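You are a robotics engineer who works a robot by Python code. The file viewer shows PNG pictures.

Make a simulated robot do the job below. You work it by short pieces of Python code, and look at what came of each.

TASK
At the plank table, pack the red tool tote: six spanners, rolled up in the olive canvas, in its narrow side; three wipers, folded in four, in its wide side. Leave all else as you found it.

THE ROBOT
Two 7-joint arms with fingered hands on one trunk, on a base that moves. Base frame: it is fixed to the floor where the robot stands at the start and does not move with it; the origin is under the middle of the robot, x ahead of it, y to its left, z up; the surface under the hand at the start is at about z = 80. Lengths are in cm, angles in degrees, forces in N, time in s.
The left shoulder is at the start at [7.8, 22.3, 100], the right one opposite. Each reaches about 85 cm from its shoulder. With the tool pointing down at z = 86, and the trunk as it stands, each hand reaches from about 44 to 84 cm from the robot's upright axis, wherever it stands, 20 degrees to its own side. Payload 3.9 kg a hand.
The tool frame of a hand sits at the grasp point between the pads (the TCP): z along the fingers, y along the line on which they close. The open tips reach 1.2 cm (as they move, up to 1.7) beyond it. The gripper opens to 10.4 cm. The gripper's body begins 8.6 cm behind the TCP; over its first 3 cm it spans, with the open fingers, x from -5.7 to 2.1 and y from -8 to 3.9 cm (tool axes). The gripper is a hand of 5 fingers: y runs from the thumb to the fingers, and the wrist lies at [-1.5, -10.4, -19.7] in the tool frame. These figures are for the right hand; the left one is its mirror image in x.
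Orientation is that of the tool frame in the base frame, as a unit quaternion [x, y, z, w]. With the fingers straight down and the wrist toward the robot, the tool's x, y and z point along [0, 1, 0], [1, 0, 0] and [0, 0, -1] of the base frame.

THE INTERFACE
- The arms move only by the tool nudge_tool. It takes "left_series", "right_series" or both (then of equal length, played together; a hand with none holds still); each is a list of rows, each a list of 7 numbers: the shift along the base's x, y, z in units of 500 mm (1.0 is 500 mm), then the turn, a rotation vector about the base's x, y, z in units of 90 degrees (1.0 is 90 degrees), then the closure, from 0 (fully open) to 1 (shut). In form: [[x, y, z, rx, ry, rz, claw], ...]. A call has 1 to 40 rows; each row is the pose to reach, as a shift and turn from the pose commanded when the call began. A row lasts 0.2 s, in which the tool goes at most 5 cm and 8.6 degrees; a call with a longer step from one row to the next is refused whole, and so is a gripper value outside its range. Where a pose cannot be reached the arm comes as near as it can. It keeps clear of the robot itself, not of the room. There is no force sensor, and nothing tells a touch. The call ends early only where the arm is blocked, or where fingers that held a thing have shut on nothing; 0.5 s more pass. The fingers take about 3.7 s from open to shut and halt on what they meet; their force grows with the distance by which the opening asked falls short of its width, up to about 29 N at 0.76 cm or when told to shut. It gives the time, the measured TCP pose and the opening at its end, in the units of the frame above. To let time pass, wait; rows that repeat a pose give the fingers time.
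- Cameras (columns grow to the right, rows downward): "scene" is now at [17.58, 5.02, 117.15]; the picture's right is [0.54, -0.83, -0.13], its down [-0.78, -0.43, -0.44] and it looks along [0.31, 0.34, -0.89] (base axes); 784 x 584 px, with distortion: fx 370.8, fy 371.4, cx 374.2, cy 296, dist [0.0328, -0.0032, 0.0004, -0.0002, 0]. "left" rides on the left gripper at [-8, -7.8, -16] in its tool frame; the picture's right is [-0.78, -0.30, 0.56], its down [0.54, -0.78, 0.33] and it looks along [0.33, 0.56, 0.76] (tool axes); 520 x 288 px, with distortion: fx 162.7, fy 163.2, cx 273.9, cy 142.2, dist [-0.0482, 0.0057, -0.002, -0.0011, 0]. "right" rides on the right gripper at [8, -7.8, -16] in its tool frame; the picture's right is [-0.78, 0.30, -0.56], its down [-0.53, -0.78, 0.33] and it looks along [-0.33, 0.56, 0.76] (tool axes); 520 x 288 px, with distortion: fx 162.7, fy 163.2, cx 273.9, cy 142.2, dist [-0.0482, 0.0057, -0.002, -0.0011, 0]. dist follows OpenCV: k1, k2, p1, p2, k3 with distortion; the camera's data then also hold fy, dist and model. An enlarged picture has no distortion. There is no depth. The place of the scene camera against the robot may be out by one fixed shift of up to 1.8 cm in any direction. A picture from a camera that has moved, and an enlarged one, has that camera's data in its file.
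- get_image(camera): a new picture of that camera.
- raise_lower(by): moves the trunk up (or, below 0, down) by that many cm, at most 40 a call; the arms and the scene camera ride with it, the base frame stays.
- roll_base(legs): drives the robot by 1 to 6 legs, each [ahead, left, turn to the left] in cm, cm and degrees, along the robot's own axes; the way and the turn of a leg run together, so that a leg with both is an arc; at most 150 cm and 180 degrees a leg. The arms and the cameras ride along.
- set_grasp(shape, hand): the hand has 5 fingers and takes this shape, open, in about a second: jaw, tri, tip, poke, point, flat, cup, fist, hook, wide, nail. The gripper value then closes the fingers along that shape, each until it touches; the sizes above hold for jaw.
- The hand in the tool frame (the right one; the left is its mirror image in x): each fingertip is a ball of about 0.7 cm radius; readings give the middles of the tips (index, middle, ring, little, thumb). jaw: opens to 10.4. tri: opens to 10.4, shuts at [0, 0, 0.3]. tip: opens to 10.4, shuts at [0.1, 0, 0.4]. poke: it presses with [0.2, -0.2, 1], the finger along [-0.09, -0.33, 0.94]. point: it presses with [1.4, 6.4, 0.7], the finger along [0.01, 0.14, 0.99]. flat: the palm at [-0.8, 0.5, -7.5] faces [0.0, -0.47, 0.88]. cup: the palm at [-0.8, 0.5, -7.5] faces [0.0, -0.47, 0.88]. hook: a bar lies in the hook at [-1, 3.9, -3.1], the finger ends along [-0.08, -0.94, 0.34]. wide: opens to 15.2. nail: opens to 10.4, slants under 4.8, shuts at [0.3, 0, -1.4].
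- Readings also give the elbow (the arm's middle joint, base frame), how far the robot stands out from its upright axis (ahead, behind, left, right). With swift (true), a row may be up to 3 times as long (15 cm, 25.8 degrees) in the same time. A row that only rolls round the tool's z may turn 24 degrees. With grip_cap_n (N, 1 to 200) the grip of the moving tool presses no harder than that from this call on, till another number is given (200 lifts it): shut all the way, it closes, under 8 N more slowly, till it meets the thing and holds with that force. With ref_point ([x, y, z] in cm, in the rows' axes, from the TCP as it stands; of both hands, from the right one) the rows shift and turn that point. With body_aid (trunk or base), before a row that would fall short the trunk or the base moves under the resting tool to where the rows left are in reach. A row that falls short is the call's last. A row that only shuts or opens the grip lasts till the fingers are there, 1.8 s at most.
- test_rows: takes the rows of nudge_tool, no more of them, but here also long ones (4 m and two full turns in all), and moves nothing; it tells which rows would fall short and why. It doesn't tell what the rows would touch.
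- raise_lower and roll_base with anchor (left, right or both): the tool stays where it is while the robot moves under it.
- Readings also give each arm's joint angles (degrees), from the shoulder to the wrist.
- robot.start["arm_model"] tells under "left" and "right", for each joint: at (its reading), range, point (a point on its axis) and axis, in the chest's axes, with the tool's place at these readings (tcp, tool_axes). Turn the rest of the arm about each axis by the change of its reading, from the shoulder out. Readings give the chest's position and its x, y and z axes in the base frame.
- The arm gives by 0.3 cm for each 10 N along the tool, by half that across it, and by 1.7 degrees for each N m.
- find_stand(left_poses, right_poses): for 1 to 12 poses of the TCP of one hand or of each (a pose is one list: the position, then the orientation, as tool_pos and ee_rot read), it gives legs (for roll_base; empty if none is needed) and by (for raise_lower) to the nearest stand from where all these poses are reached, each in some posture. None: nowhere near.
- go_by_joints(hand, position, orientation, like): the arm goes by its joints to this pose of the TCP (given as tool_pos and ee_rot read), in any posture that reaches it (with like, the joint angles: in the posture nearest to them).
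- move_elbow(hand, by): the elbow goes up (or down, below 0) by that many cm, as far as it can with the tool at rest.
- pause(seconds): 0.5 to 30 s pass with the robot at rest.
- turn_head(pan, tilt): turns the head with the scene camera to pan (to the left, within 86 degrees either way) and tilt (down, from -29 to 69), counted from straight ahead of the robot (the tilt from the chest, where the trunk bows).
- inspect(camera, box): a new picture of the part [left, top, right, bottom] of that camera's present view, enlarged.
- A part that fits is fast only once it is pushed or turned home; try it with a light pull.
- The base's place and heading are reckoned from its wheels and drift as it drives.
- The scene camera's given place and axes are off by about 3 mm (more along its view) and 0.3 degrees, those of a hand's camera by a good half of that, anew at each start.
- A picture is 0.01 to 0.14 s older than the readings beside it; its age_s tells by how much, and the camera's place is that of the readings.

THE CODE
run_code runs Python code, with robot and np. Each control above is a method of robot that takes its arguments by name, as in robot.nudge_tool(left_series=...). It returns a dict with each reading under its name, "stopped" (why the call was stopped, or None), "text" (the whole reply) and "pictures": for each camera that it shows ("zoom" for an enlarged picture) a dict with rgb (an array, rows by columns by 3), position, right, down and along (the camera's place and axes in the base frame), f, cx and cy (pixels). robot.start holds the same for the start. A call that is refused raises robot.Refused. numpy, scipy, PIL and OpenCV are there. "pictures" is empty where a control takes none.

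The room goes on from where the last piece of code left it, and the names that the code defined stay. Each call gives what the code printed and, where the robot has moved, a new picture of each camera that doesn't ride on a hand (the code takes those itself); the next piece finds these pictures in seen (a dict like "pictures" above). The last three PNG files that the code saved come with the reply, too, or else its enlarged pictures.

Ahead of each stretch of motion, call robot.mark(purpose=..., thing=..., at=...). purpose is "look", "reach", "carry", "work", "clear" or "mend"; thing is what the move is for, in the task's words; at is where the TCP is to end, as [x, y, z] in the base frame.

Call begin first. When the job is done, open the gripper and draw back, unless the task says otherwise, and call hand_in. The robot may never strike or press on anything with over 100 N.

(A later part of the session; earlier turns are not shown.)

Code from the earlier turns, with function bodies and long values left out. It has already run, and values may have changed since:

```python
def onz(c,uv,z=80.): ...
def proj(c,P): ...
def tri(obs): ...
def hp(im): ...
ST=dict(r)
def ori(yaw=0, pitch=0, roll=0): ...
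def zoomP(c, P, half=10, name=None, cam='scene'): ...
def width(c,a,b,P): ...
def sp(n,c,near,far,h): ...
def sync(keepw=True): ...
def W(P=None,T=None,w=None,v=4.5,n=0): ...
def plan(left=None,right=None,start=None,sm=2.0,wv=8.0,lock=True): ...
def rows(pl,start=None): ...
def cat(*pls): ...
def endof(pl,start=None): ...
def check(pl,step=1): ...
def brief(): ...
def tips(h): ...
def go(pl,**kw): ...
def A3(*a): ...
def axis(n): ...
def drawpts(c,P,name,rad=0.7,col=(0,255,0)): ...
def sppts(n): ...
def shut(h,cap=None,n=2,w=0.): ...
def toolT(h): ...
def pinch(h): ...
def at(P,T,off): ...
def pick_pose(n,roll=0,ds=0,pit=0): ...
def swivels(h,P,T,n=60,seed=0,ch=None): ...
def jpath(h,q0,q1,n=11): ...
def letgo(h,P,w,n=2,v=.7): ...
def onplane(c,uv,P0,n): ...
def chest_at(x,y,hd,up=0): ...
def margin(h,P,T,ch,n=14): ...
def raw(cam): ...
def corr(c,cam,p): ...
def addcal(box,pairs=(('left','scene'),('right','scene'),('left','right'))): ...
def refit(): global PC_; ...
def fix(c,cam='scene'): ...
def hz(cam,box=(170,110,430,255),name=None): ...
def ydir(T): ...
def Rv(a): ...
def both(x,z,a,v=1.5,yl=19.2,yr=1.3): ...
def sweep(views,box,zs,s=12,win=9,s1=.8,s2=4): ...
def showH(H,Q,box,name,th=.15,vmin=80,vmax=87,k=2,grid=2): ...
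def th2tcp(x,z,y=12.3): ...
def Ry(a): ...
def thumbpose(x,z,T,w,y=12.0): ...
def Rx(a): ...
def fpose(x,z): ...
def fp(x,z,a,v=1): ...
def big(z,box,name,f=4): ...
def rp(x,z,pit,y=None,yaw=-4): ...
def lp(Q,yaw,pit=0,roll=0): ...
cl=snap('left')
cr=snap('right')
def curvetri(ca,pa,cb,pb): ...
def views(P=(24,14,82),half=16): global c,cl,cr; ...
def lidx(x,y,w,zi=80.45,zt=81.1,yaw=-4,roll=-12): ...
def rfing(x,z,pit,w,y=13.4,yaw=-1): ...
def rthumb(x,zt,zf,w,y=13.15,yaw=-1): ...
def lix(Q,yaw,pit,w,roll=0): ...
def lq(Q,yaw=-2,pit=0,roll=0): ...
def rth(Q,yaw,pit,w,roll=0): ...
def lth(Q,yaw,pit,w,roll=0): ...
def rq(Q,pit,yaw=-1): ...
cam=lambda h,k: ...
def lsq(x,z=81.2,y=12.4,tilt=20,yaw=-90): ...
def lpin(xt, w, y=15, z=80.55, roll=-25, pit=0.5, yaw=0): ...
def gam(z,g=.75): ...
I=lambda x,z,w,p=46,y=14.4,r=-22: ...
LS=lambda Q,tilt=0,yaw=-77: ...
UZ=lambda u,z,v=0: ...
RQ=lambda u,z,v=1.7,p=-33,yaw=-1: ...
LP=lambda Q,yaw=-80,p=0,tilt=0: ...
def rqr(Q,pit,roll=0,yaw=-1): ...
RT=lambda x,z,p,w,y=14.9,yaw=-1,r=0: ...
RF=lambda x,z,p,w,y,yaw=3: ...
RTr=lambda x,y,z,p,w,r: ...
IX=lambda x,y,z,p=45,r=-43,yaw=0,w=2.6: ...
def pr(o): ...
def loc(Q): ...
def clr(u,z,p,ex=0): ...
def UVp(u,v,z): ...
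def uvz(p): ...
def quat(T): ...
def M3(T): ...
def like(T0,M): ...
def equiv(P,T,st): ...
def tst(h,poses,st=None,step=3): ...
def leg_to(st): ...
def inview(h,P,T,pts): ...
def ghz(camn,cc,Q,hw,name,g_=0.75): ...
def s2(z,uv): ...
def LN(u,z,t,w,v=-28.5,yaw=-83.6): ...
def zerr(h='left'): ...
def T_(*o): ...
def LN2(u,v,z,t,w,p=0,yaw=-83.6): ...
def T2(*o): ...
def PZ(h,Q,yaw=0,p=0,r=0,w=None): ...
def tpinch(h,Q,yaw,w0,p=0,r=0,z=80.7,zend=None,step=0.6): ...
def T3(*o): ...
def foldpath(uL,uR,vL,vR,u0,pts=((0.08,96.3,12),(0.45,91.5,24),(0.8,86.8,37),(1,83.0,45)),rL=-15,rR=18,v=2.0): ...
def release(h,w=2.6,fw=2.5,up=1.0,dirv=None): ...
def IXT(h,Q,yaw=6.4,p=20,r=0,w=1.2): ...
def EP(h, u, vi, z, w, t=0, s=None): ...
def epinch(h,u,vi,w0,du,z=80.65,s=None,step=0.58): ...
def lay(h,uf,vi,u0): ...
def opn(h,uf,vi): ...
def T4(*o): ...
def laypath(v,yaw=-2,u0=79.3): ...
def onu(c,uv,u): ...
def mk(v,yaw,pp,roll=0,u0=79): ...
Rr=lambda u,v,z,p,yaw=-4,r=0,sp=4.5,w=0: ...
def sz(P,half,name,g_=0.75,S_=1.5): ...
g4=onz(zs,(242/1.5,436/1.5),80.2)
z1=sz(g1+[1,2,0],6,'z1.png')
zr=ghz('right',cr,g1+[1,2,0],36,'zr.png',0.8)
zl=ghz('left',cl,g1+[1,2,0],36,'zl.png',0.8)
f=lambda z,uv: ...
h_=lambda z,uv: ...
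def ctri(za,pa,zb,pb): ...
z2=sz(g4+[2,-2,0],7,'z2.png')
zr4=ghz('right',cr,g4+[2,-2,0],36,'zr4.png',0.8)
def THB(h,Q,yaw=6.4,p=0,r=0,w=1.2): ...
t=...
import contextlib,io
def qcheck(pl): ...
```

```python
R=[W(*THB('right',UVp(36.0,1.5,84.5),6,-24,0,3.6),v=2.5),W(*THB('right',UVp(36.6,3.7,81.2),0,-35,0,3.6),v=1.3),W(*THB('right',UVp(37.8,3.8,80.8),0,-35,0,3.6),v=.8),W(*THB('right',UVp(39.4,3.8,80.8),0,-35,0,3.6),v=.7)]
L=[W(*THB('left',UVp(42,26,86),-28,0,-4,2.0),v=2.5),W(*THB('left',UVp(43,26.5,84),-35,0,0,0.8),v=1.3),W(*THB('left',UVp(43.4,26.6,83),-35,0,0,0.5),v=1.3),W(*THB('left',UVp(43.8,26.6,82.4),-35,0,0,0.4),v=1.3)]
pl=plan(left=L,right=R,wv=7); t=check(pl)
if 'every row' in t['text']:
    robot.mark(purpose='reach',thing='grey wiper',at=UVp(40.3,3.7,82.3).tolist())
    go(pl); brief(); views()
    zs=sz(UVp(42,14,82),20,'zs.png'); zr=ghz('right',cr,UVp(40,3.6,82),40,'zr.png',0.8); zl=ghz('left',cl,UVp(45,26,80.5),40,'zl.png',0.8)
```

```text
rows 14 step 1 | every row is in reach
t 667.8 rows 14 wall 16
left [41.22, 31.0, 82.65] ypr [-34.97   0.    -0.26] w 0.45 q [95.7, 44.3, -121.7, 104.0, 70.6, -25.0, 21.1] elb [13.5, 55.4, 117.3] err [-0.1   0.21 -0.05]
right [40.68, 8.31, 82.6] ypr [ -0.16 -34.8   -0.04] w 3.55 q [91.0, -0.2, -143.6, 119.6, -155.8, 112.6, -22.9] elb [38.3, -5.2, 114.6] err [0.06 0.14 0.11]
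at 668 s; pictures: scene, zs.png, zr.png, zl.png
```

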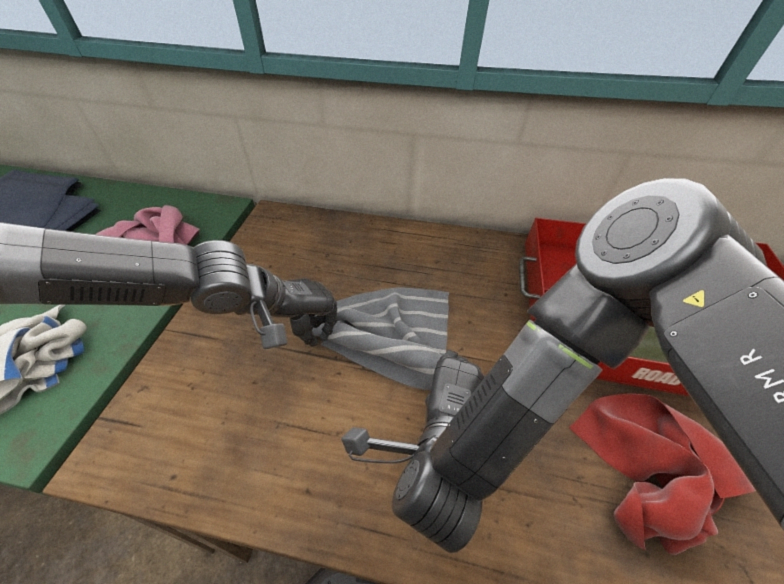

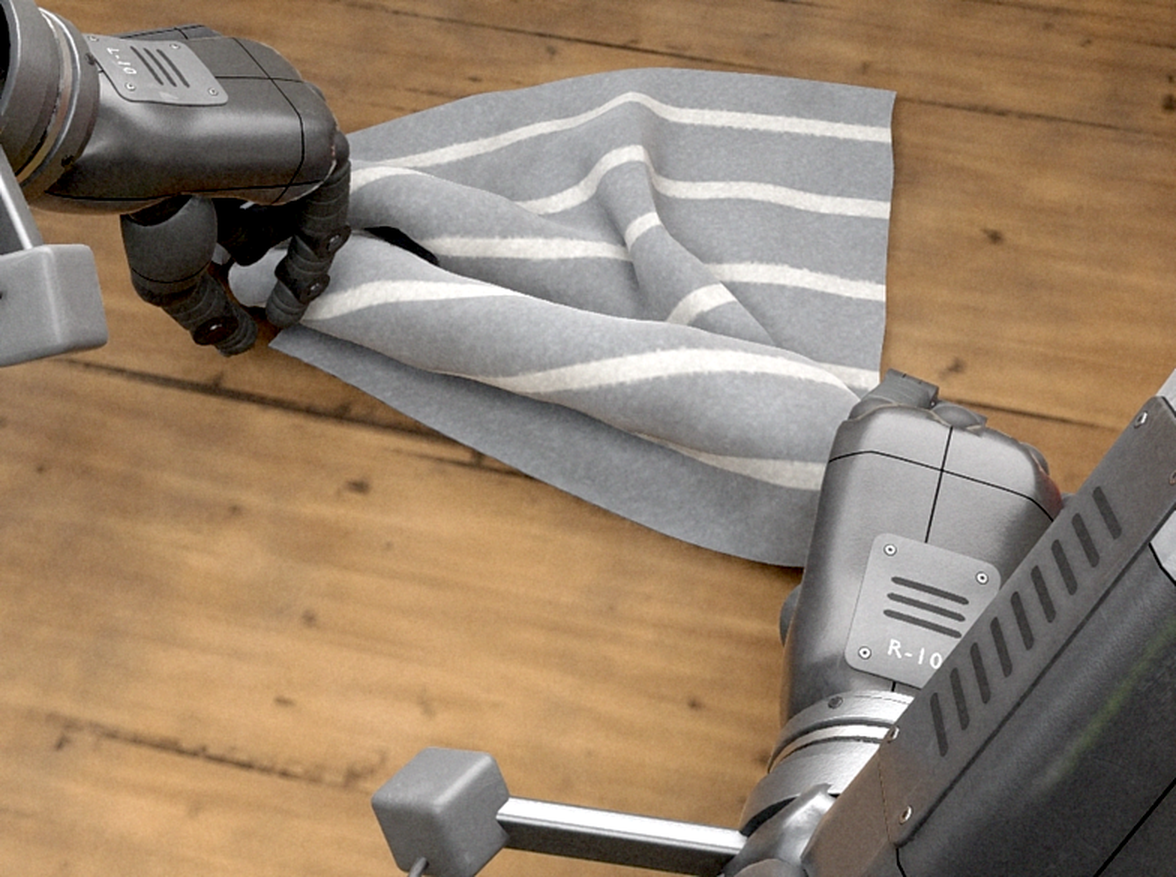

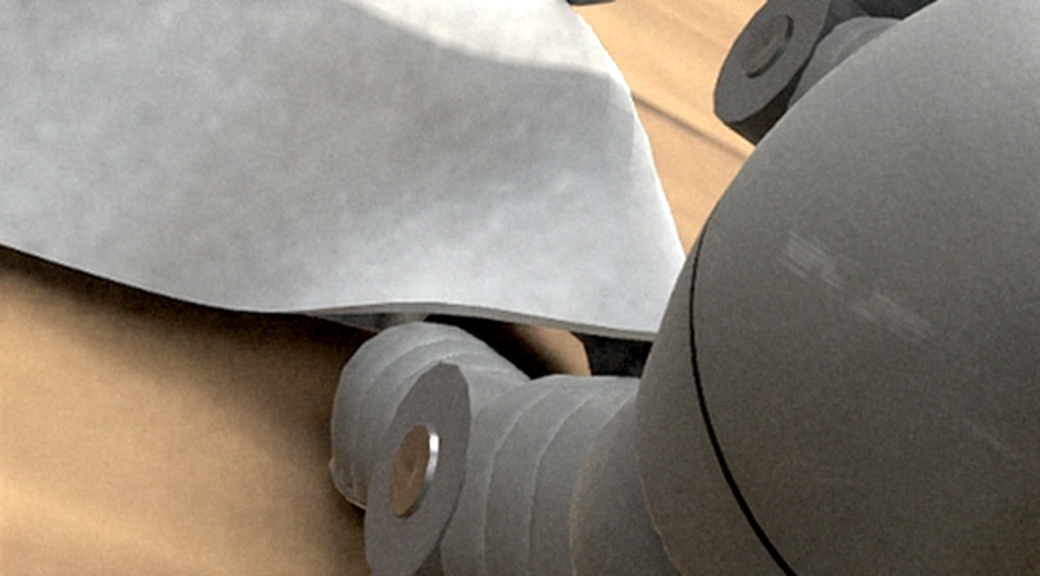

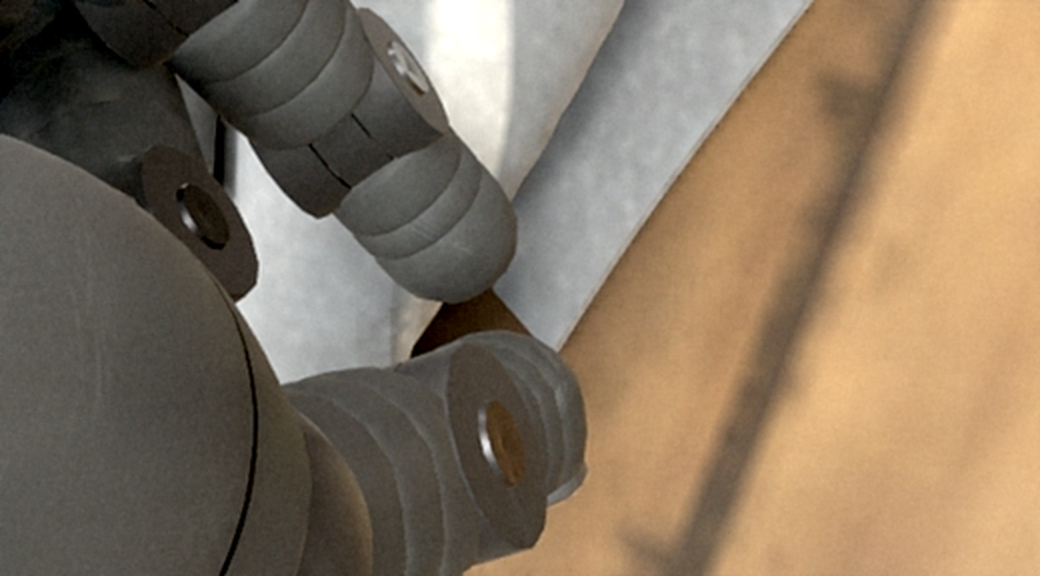

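```python
print(proj(cl,UVp(40,3.6,82)))
zl2=ghz('left',cl,UVp(40,3.6,82),32,'zl2.png',0.8)
zr2=ghz('right',cr,UVp(41,4,83),70,'zr2.png',0.8)
print([uvz(p).tolist() for p in tips('right')[[0,4]]],[uvz(p).tolist() for p in tips('left')[[0,4]]])
```

```text
[375.46  14.64]
[[43.68, 3.48, 83.69], [39.46, 3.94, 80.91]] [[45.05, 25.57, 82.28], [43.65, 26.88, 82.34]]
at 668 s; pictures: zl2.png, zr2.png
```

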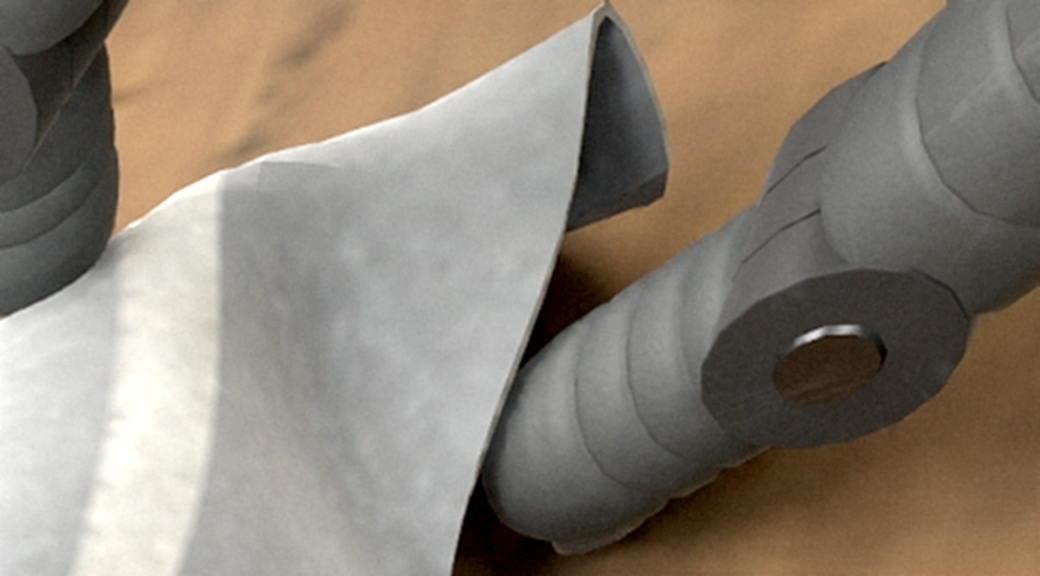

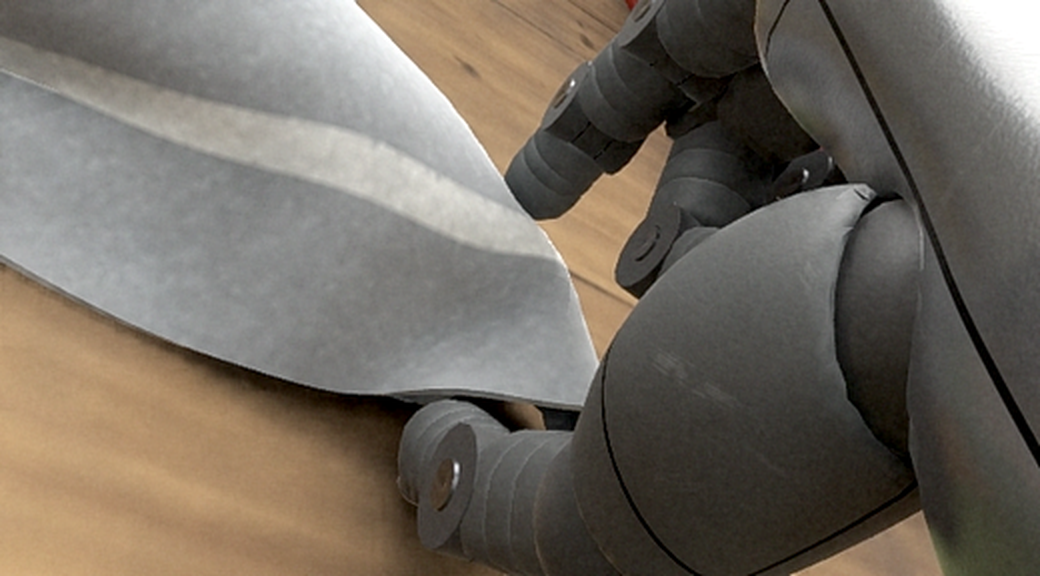

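```python
R=[W(*THB('right',UVp(39.3,2.8,80.75),0,-35,0,3.6),v=.6),W(*THB('right',UVp(40.9,2.7,80.8),0,-35,0,3.6),v=.6),W(*THB('right',UVp(41.3,2.8,82.6),0,-36,0,3.6),v=.7)]
pl=plan(right=R,wv=7,sm=1); t=check(pl)
if 'every row' in t['text']:
    go(pl); brief(); views()
    zl2=ghz('left',cl,UVp(41.5,3,82.5),32,'zl2.png',0.8); zr2=ghz('right',cr,UVp(42,3,83),60,'zr2.png',0.8)
```

```text
rows 9 step 1 | every row is in reach
t 670.7 rows 9 wall 18
left [41.26, 30.97, 82.7] ypr [-34.97   0.    -0.26] w 0.45 q [95.8, 44.3, -121.6, 104.0, 70.6, -25.1, 21.2] elb [13.5, 55.4, 117.4] err [-0.06  0.18  0.  ]
right [42.68, 7.4, 84.31] ypr [ -0.03 -35.92  -0.16] w 3.58 q [94.9, 2.0, -144.6, 121.1, -156.5, 110.7, -23.4] elb [38.8, -6.4, 116.7] err [ 0.09  0.01 -0.01]
at 671 s; pictures: scene, h.png, zl2.png, zr2.png
```

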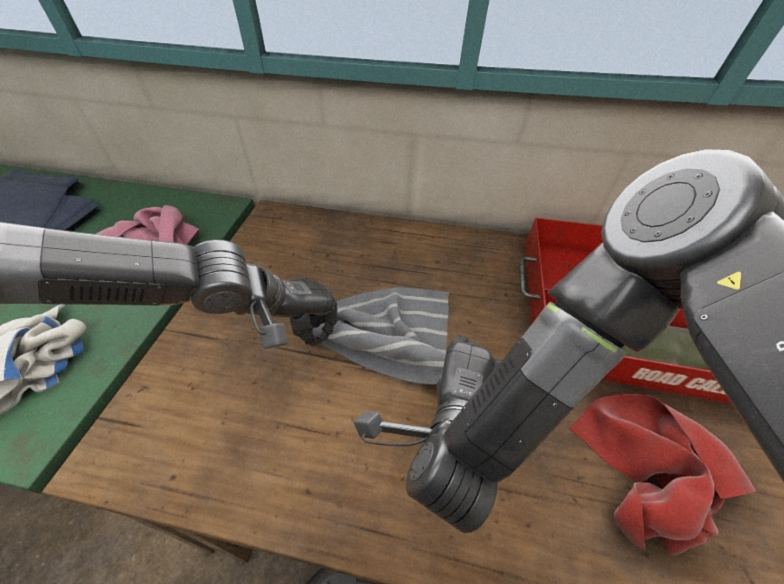

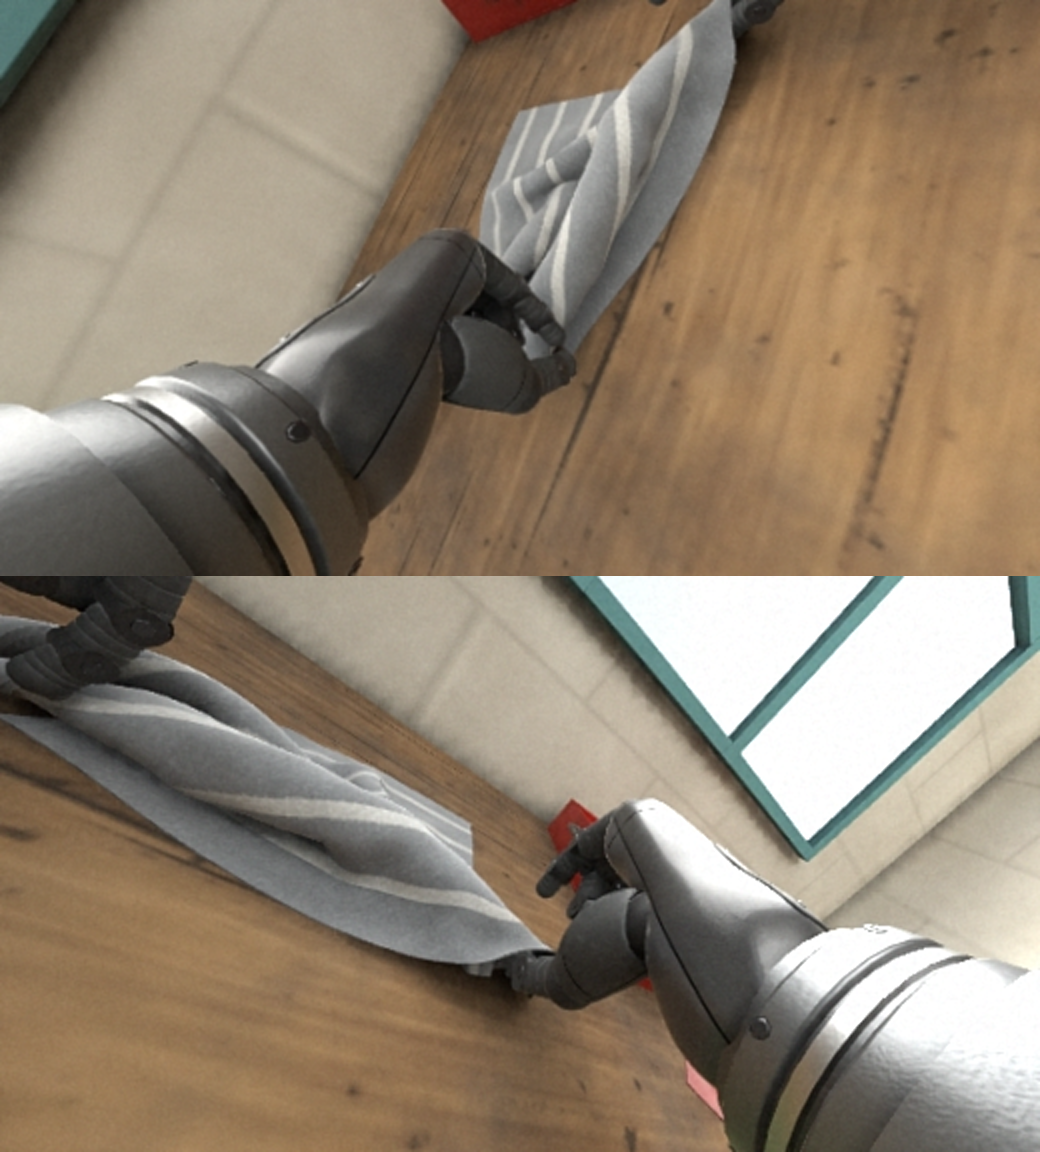

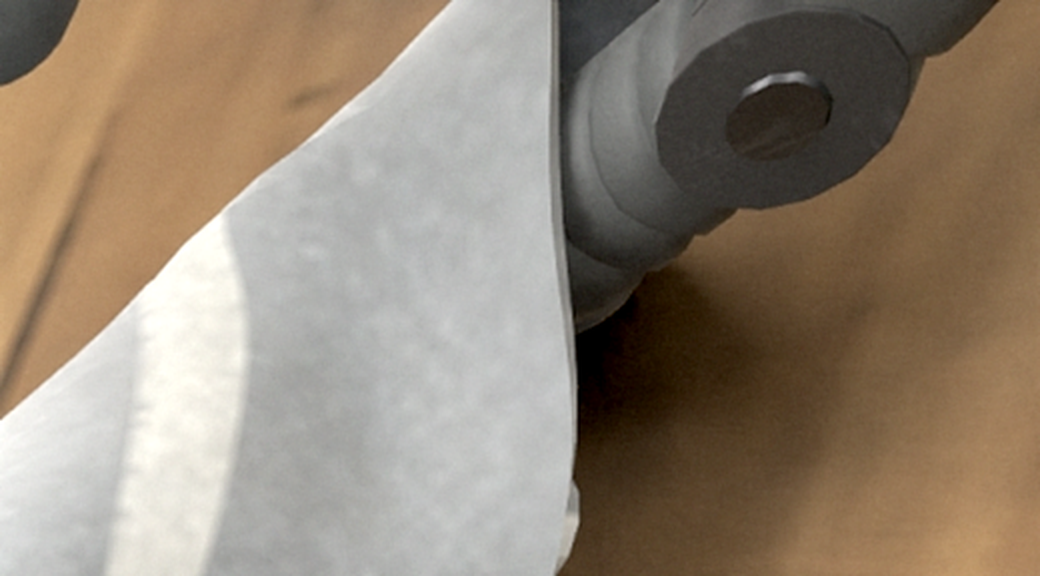

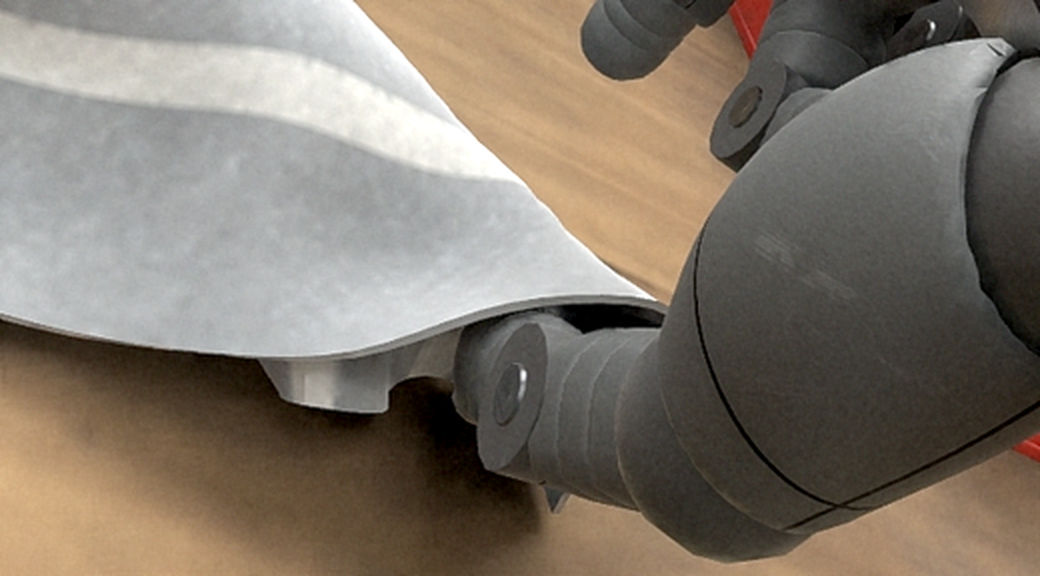

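```python
R=[W(*THB('right',UVp(41.4+0.3*k/6,2.8,82.6+0.2*k/6),0,-36,0,3.6*(1-k/6)),n=1) for k in range(1,7)]+[W(*THB('right',UVp(41.7,2.8,82.8),0,-36,0,0),n=2)]
L=[W(*IXT('left',UVp(44.6,25.5,81.9),-35,3,0,0.4),n=3),W(*IXT('left',UVp(44.75,25.4,81.1),-35,5,0,0.4),n=3),W(*IXT('left',UVp(44.8,25.4,80.72),-35,5,0,0.4),n=2)]
pl=plan(left=L,right=R,sm=1,lock=False); t=check(pl)
if 'every row' in t['text']:
    go(pl,grip_cap_n=12); brief()
    L=[W(*IXT('left',UVp(37.6,26.3,80.72),-35,5,0,0.4),v=1.3),W(*IXT('left',UVp(37.4,26.3,82.2),-35,3,0,0.4),v=.9)]
    pl=plan(left=L,sm=1); t=check(pl)
    robot.mark(purpose='work',thing='grey wiper',at=UVp(37,27,82.5).tolist())
    go(pl); brief(); views()
    zs=sz(UVp(42,18,82),18,'zs.png'); zl=ghz('left',cl,UVp(40,24,80.5),55,'zl.png',0.8)
```

```text
rows 10 step 1 | every row is in reach
t 673.2 rows 10 wall 16
left [40.94, 30.9, 81.27] ypr [-35.03   4.72  -0.13] w 0.38 q [95.5, 41.2, -122.5, 101.7, 73.9, -28.4, 19.8] elb [14.9, 54.4, 117.3] err [-0.02  0.16  0.12]
right [41.6, 7.36, 83.44] ypr [ -0.03 -35.92  -0.16] w 0.0 q [92.8, 0.9, -144.9, 120.9, -156.5, 112.5, -22.3] elb [38.6, -5.8, 115.5] err [ 0.07 -0.07 -0.03]
rows 9 step 1 | every row is in reach
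t 675.5 rows 9 wall 16
left [33.46, 30.96, 82.56] ypr [-34.92   2.82   0.05] w 0.32 q [95.3, 53.3, -122.1, 119.2, 56.0, -32.3, 32.6] elb [9.0, 57.9, 116.9] err [-0.04  0.14 -0.04]
right [41.6, 7.36, 83.45] ypr [ -0.03 -35.92  -0.16] w 0.0 q [92.9, 0.9, -144.9, 121.0, -156.5, 112.5, -22.3] elb [38.6, -5.8, 115.5] err [ 0.07 -0.07 -0.02]
at 676 s; pictures: scene, h.png, zs.png, zl.png
```

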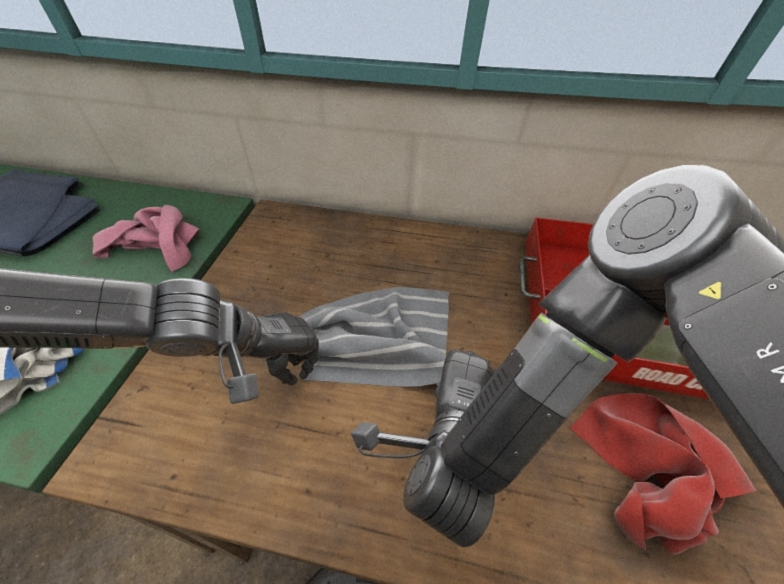

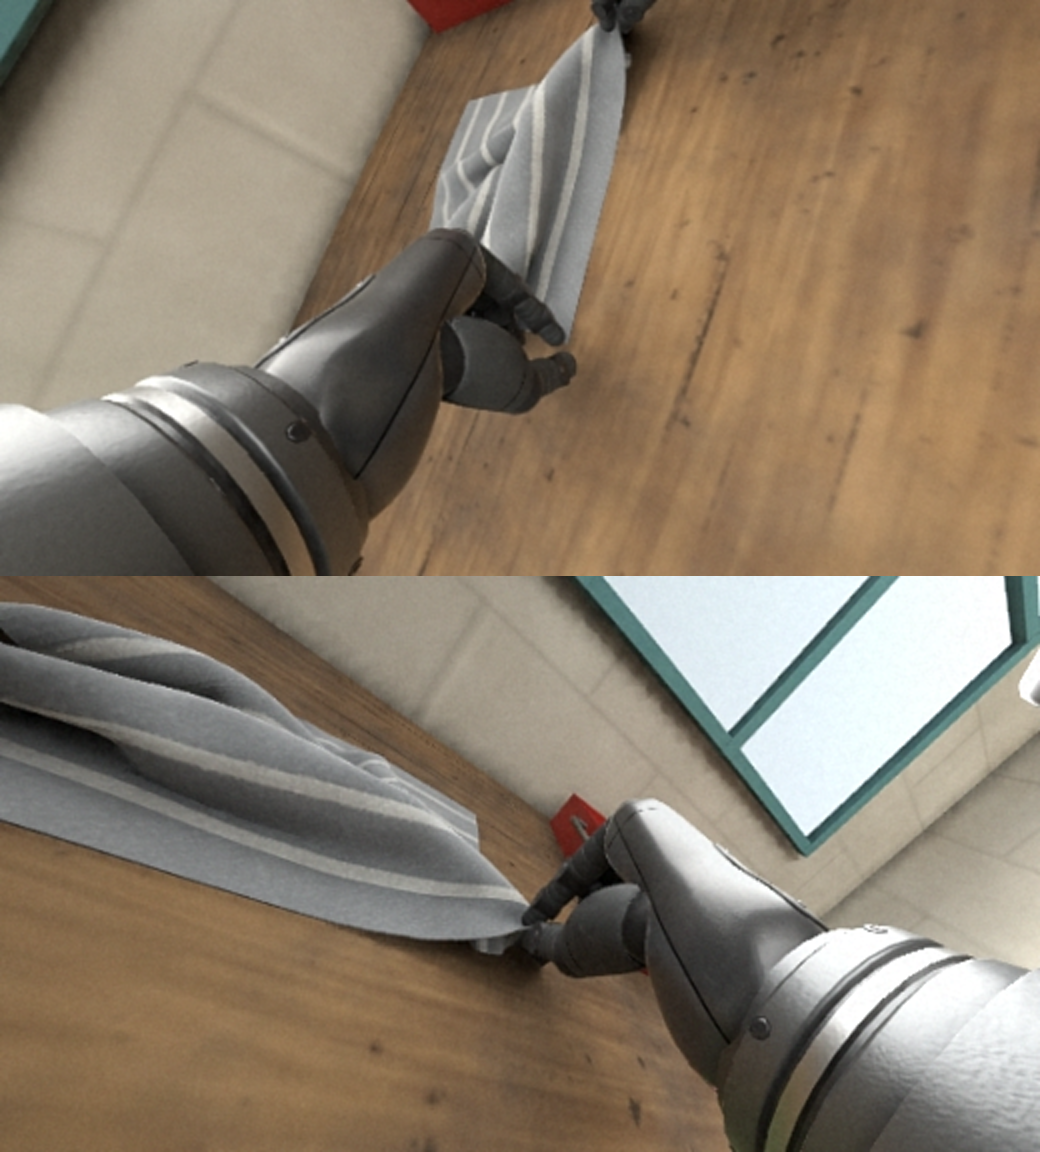

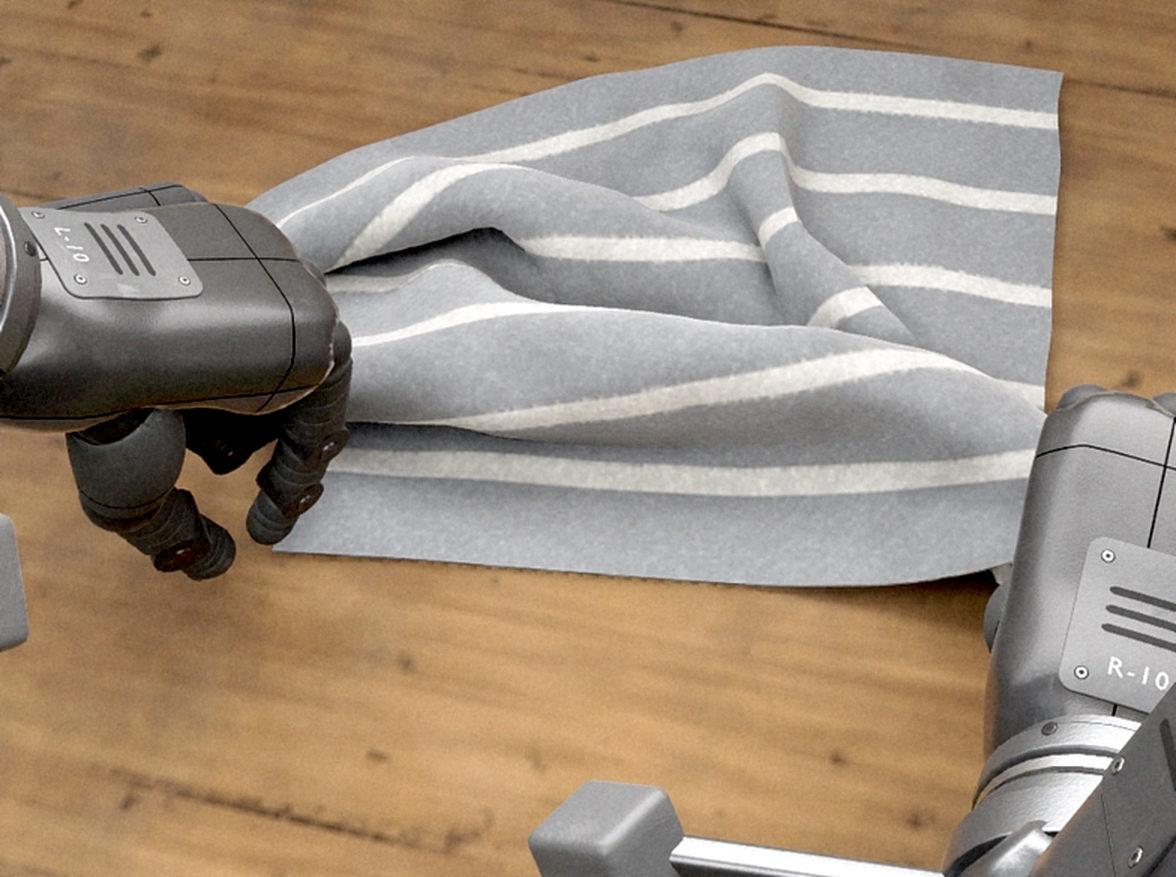

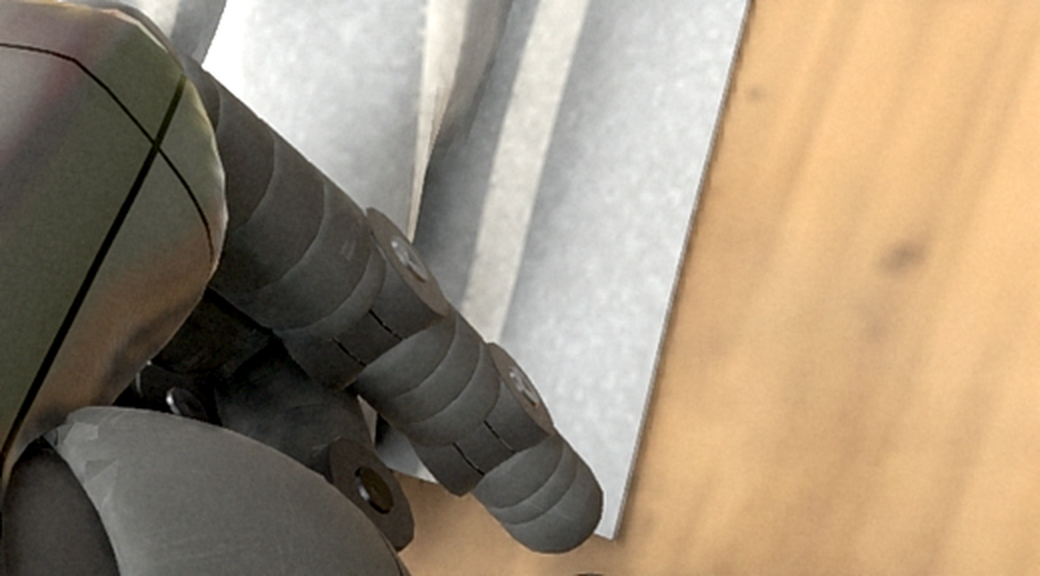

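```python
print('G4',T3(f(zs,(273,550)),h_(zl,(615,540))), uvz(onz(zs,(273/1.5,550/1.5),80.1)))
zl2=ghz('left',cl,UVp(41.5,3,82.5),32,'zl2.png',0.7); zr2=ghz('right',cr,UVp(42,3,83),36,'zr2.png',0.7)
print(ST['right_grip_width'],ST['right_fingertips'])
```

```text
G4 ([37.33, 26.88, 80.0], [0.01, 0.01]) [37.29 26.85 80.1 ]
0.0 [[0.18, 0.03, 0.27], [-0.73, -0.23, -5.86], [-2.46, -0.34, -6.49], [-3.7, -0.6, -7.11], [-0.39, -0.81, 0.32]]
at 676 s; pictures: zl2.png, zr2.png
```

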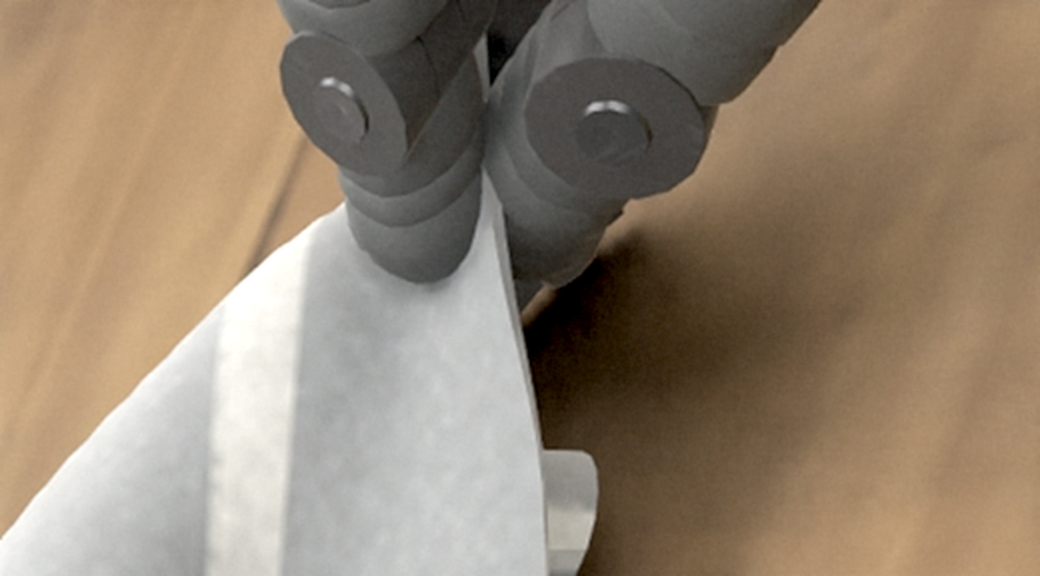

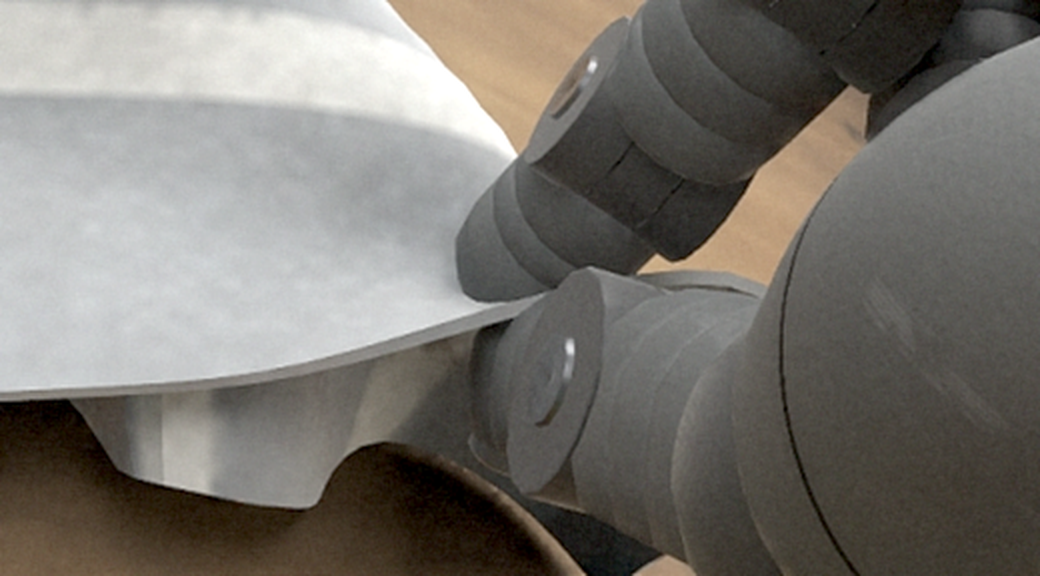

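```python
R=[W(*THB('right',UVp(41.5,2.8,82.5),0,-36,0,1.4),n=2),W(*THB('right',UVp(41.6,3.0,82.0),0,-38,0,2.6),n=2),W(*THB('right',UVp(43.2,4.2,81.8),0,-40,0,2.6),v=.55),W(*THB('right',UVp(43.5,4.3,82.7),0,-42,0,2.6),v=.6)]
G4=UVp(37.3,26.87,80.1); dg=np.array([np.cos(np.radians(-40)),np.sin(np.radians(-40)),0])
Q4=G4+dg*(0.9+2.2)
L=[W(*PZ('left',[Q4[0]-0.5,Q4[1]+0.4,82.4],-40,0,0,3.0),n=8)]
pl=plan(left=L,right=R,sm=1,lock=False); t=check(pl)
if 'every row' in t['text']:
    robot.mark(purpose='mend',thing='grey wiper',at=UVp(44,4.3,83.2).tolist())
    go(pl); brief(); views()
    zl2=ghz('left',cl,UVp(43,4,82.5),32,'zl2.png',0.7); zr2=ghz('right',cr,UVp(44,4,83),50,'zr2.png',0.7)
```

```text
rows 11 step 1 | every row is in reach
t 678.1 rows 11 wall 16
left [35.88, 29.43, 82.79] ypr [-39.95   0.1    0.05] w 2.77 q [96.0, 49.4, -122.7, 114.7, 61.8, -26.6, 25.1] elb [11.0, 56.9, 117.2] err [-0.07  0.16  0.04]
right [44.16, 9.05, 84.28] ypr [ -0.47 -41.84   0.09] w 2.52 q [92.9, -1.6, -145.8, 115.2, -157.5, 113.3, -23.0] elb [38.1, -4.5, 115.5] err [ 0.11 -0.07  0.01]
at 678 s; pictures: scene, h.png, zl2.png, zr2.png
```

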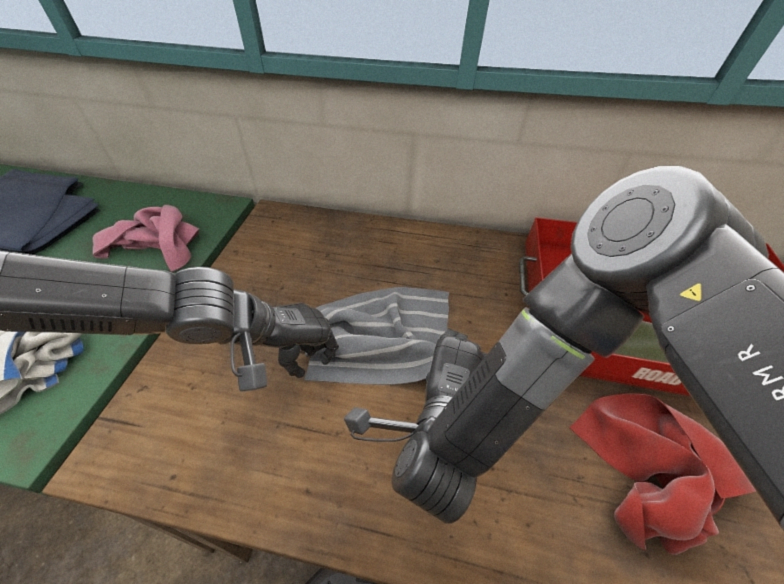

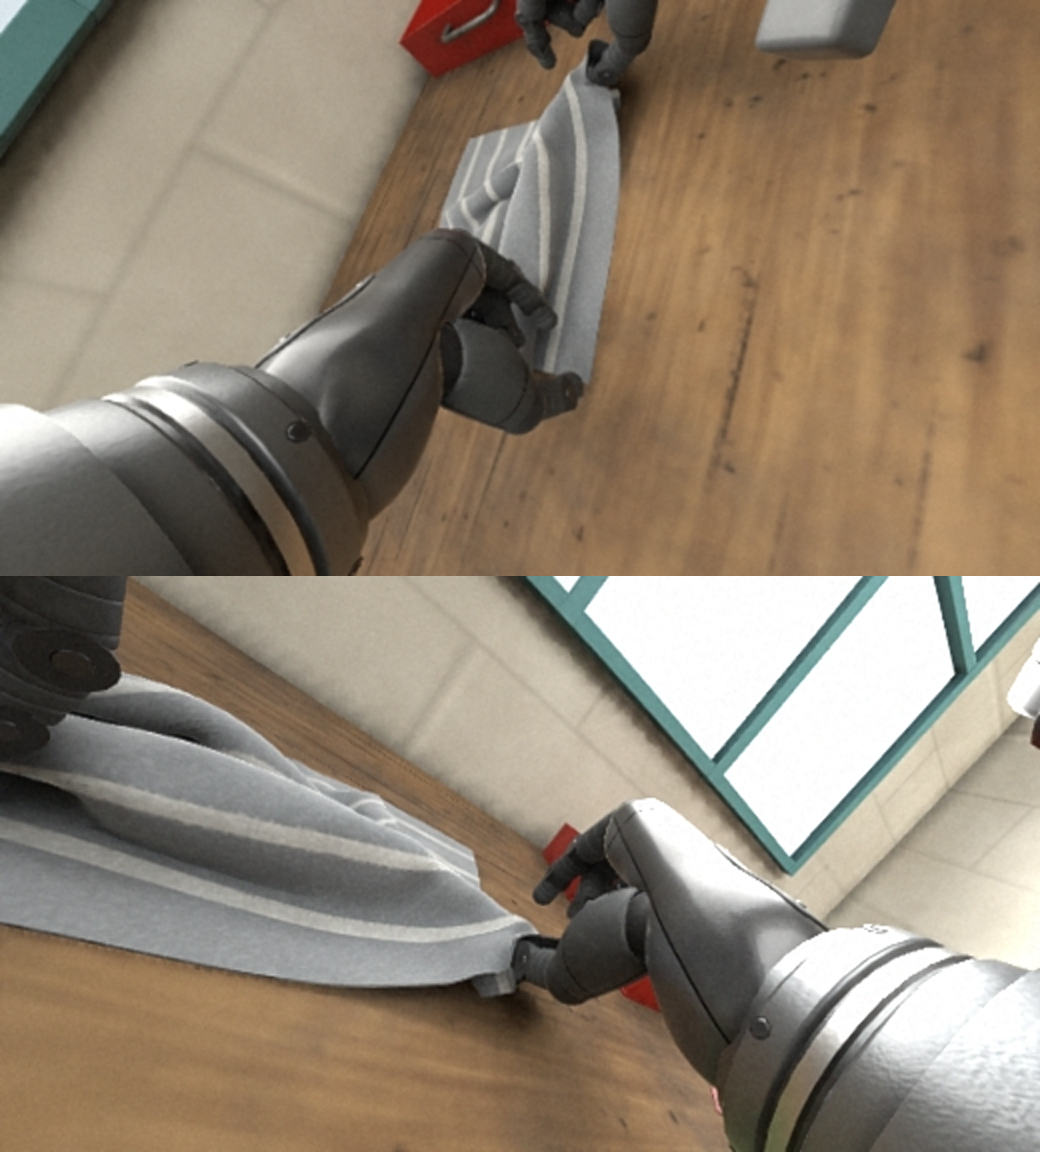

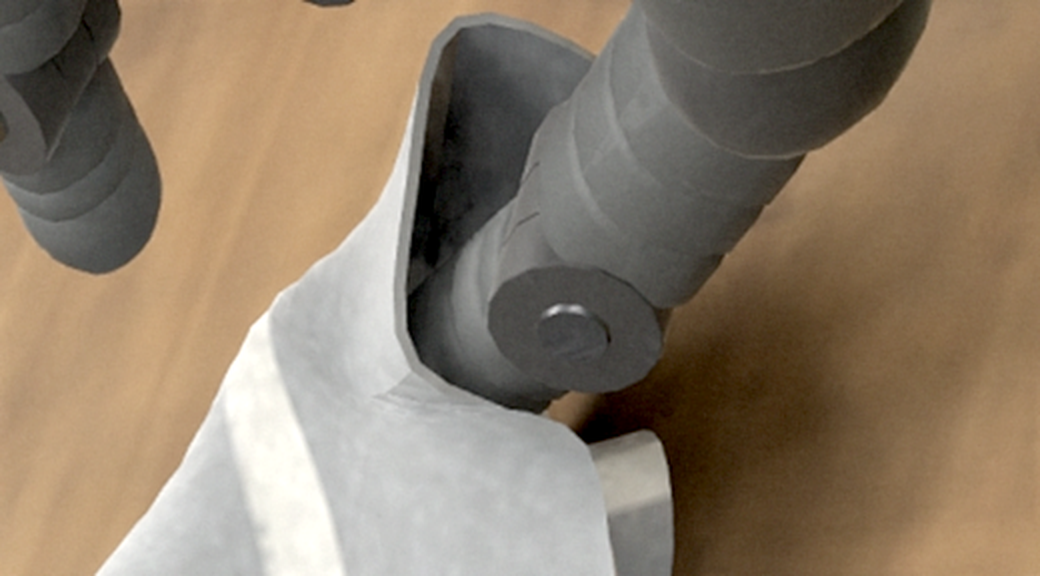

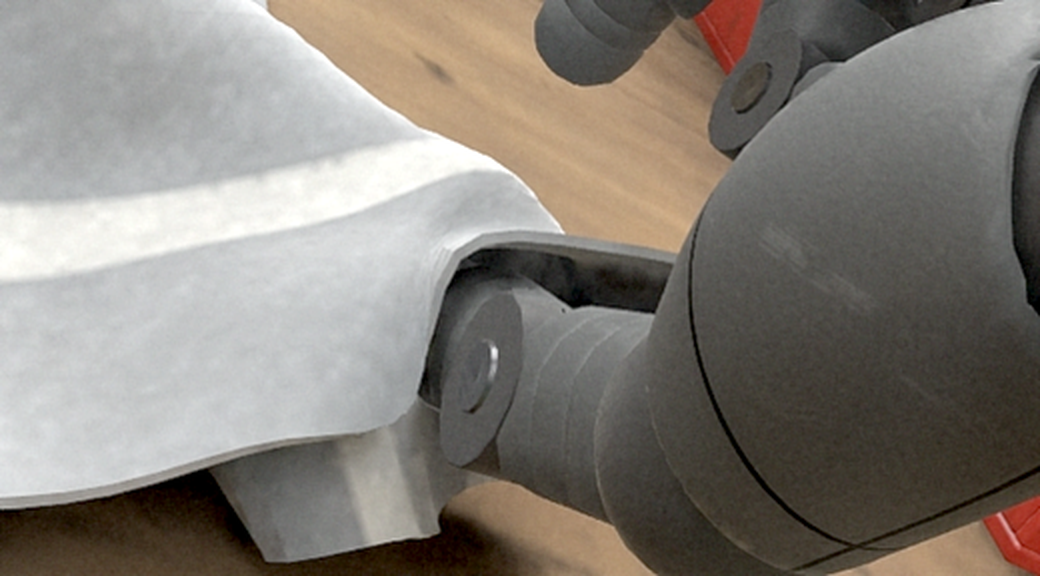

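```python
R=[W(*THB('right',UVp(43.5+0.2*k/5,4.3,82.7),0,-42+13*min(k/3,1),0,2.6*(1-k/5)),n=1.3) for k in range(1,6)]+[W(*THB('right',UVp(43.7,4.3,82.7),0,-29,0,0),n=2)]
L=tpinch('left',Q4,-40,3.0,z=80.68,zend=80.76)
pl=plan(left=L,right=R,sm=1,lock=False); t=check(pl)
if 'every row' in t['text']:
    robot.mark(purpose='reach',thing='grey wiper',at=[float(Q4[0]),float(Q4[1]),81.1])
    go(pl,grip_cap_n=15); brief(); views()
    zl2=ghz('left',cl,UVp(43.5,4,82.5),32,'zl2.png',0.7); zr2=ghz('right',cr,UVp(44,4,83),40,'zr2.png',0.7); zl=ghz('left',cl,Q4,40,'zl.png',0.8)
```

```text
rows 10 step 1 | every row is in reach
t 681.6 rows 10 wall 21
left [36.4, 29.04, 81.1] ypr [-39.95   0.1    0.05] w 0.0 q [92.9, 47.7, -121.8, 112.3, 59.3, -25.8, 26.4] elb [11.8, 56.4, 116.0] err [-0.05  0.17 -0.01]
right [43.56, 9.1, 83.31] ypr [ -0.29 -28.9   -0.18] w 0.3 q [97.1, 3.5, -141.4, 118.4, -152.8, 100.7, -27.4] elb [38.9, -7.1, 118.0] err [ 0.13 -0.04 -0.  ]
at 682 s; pictures: scene, zl2.png, zr2.png, zl.png
```

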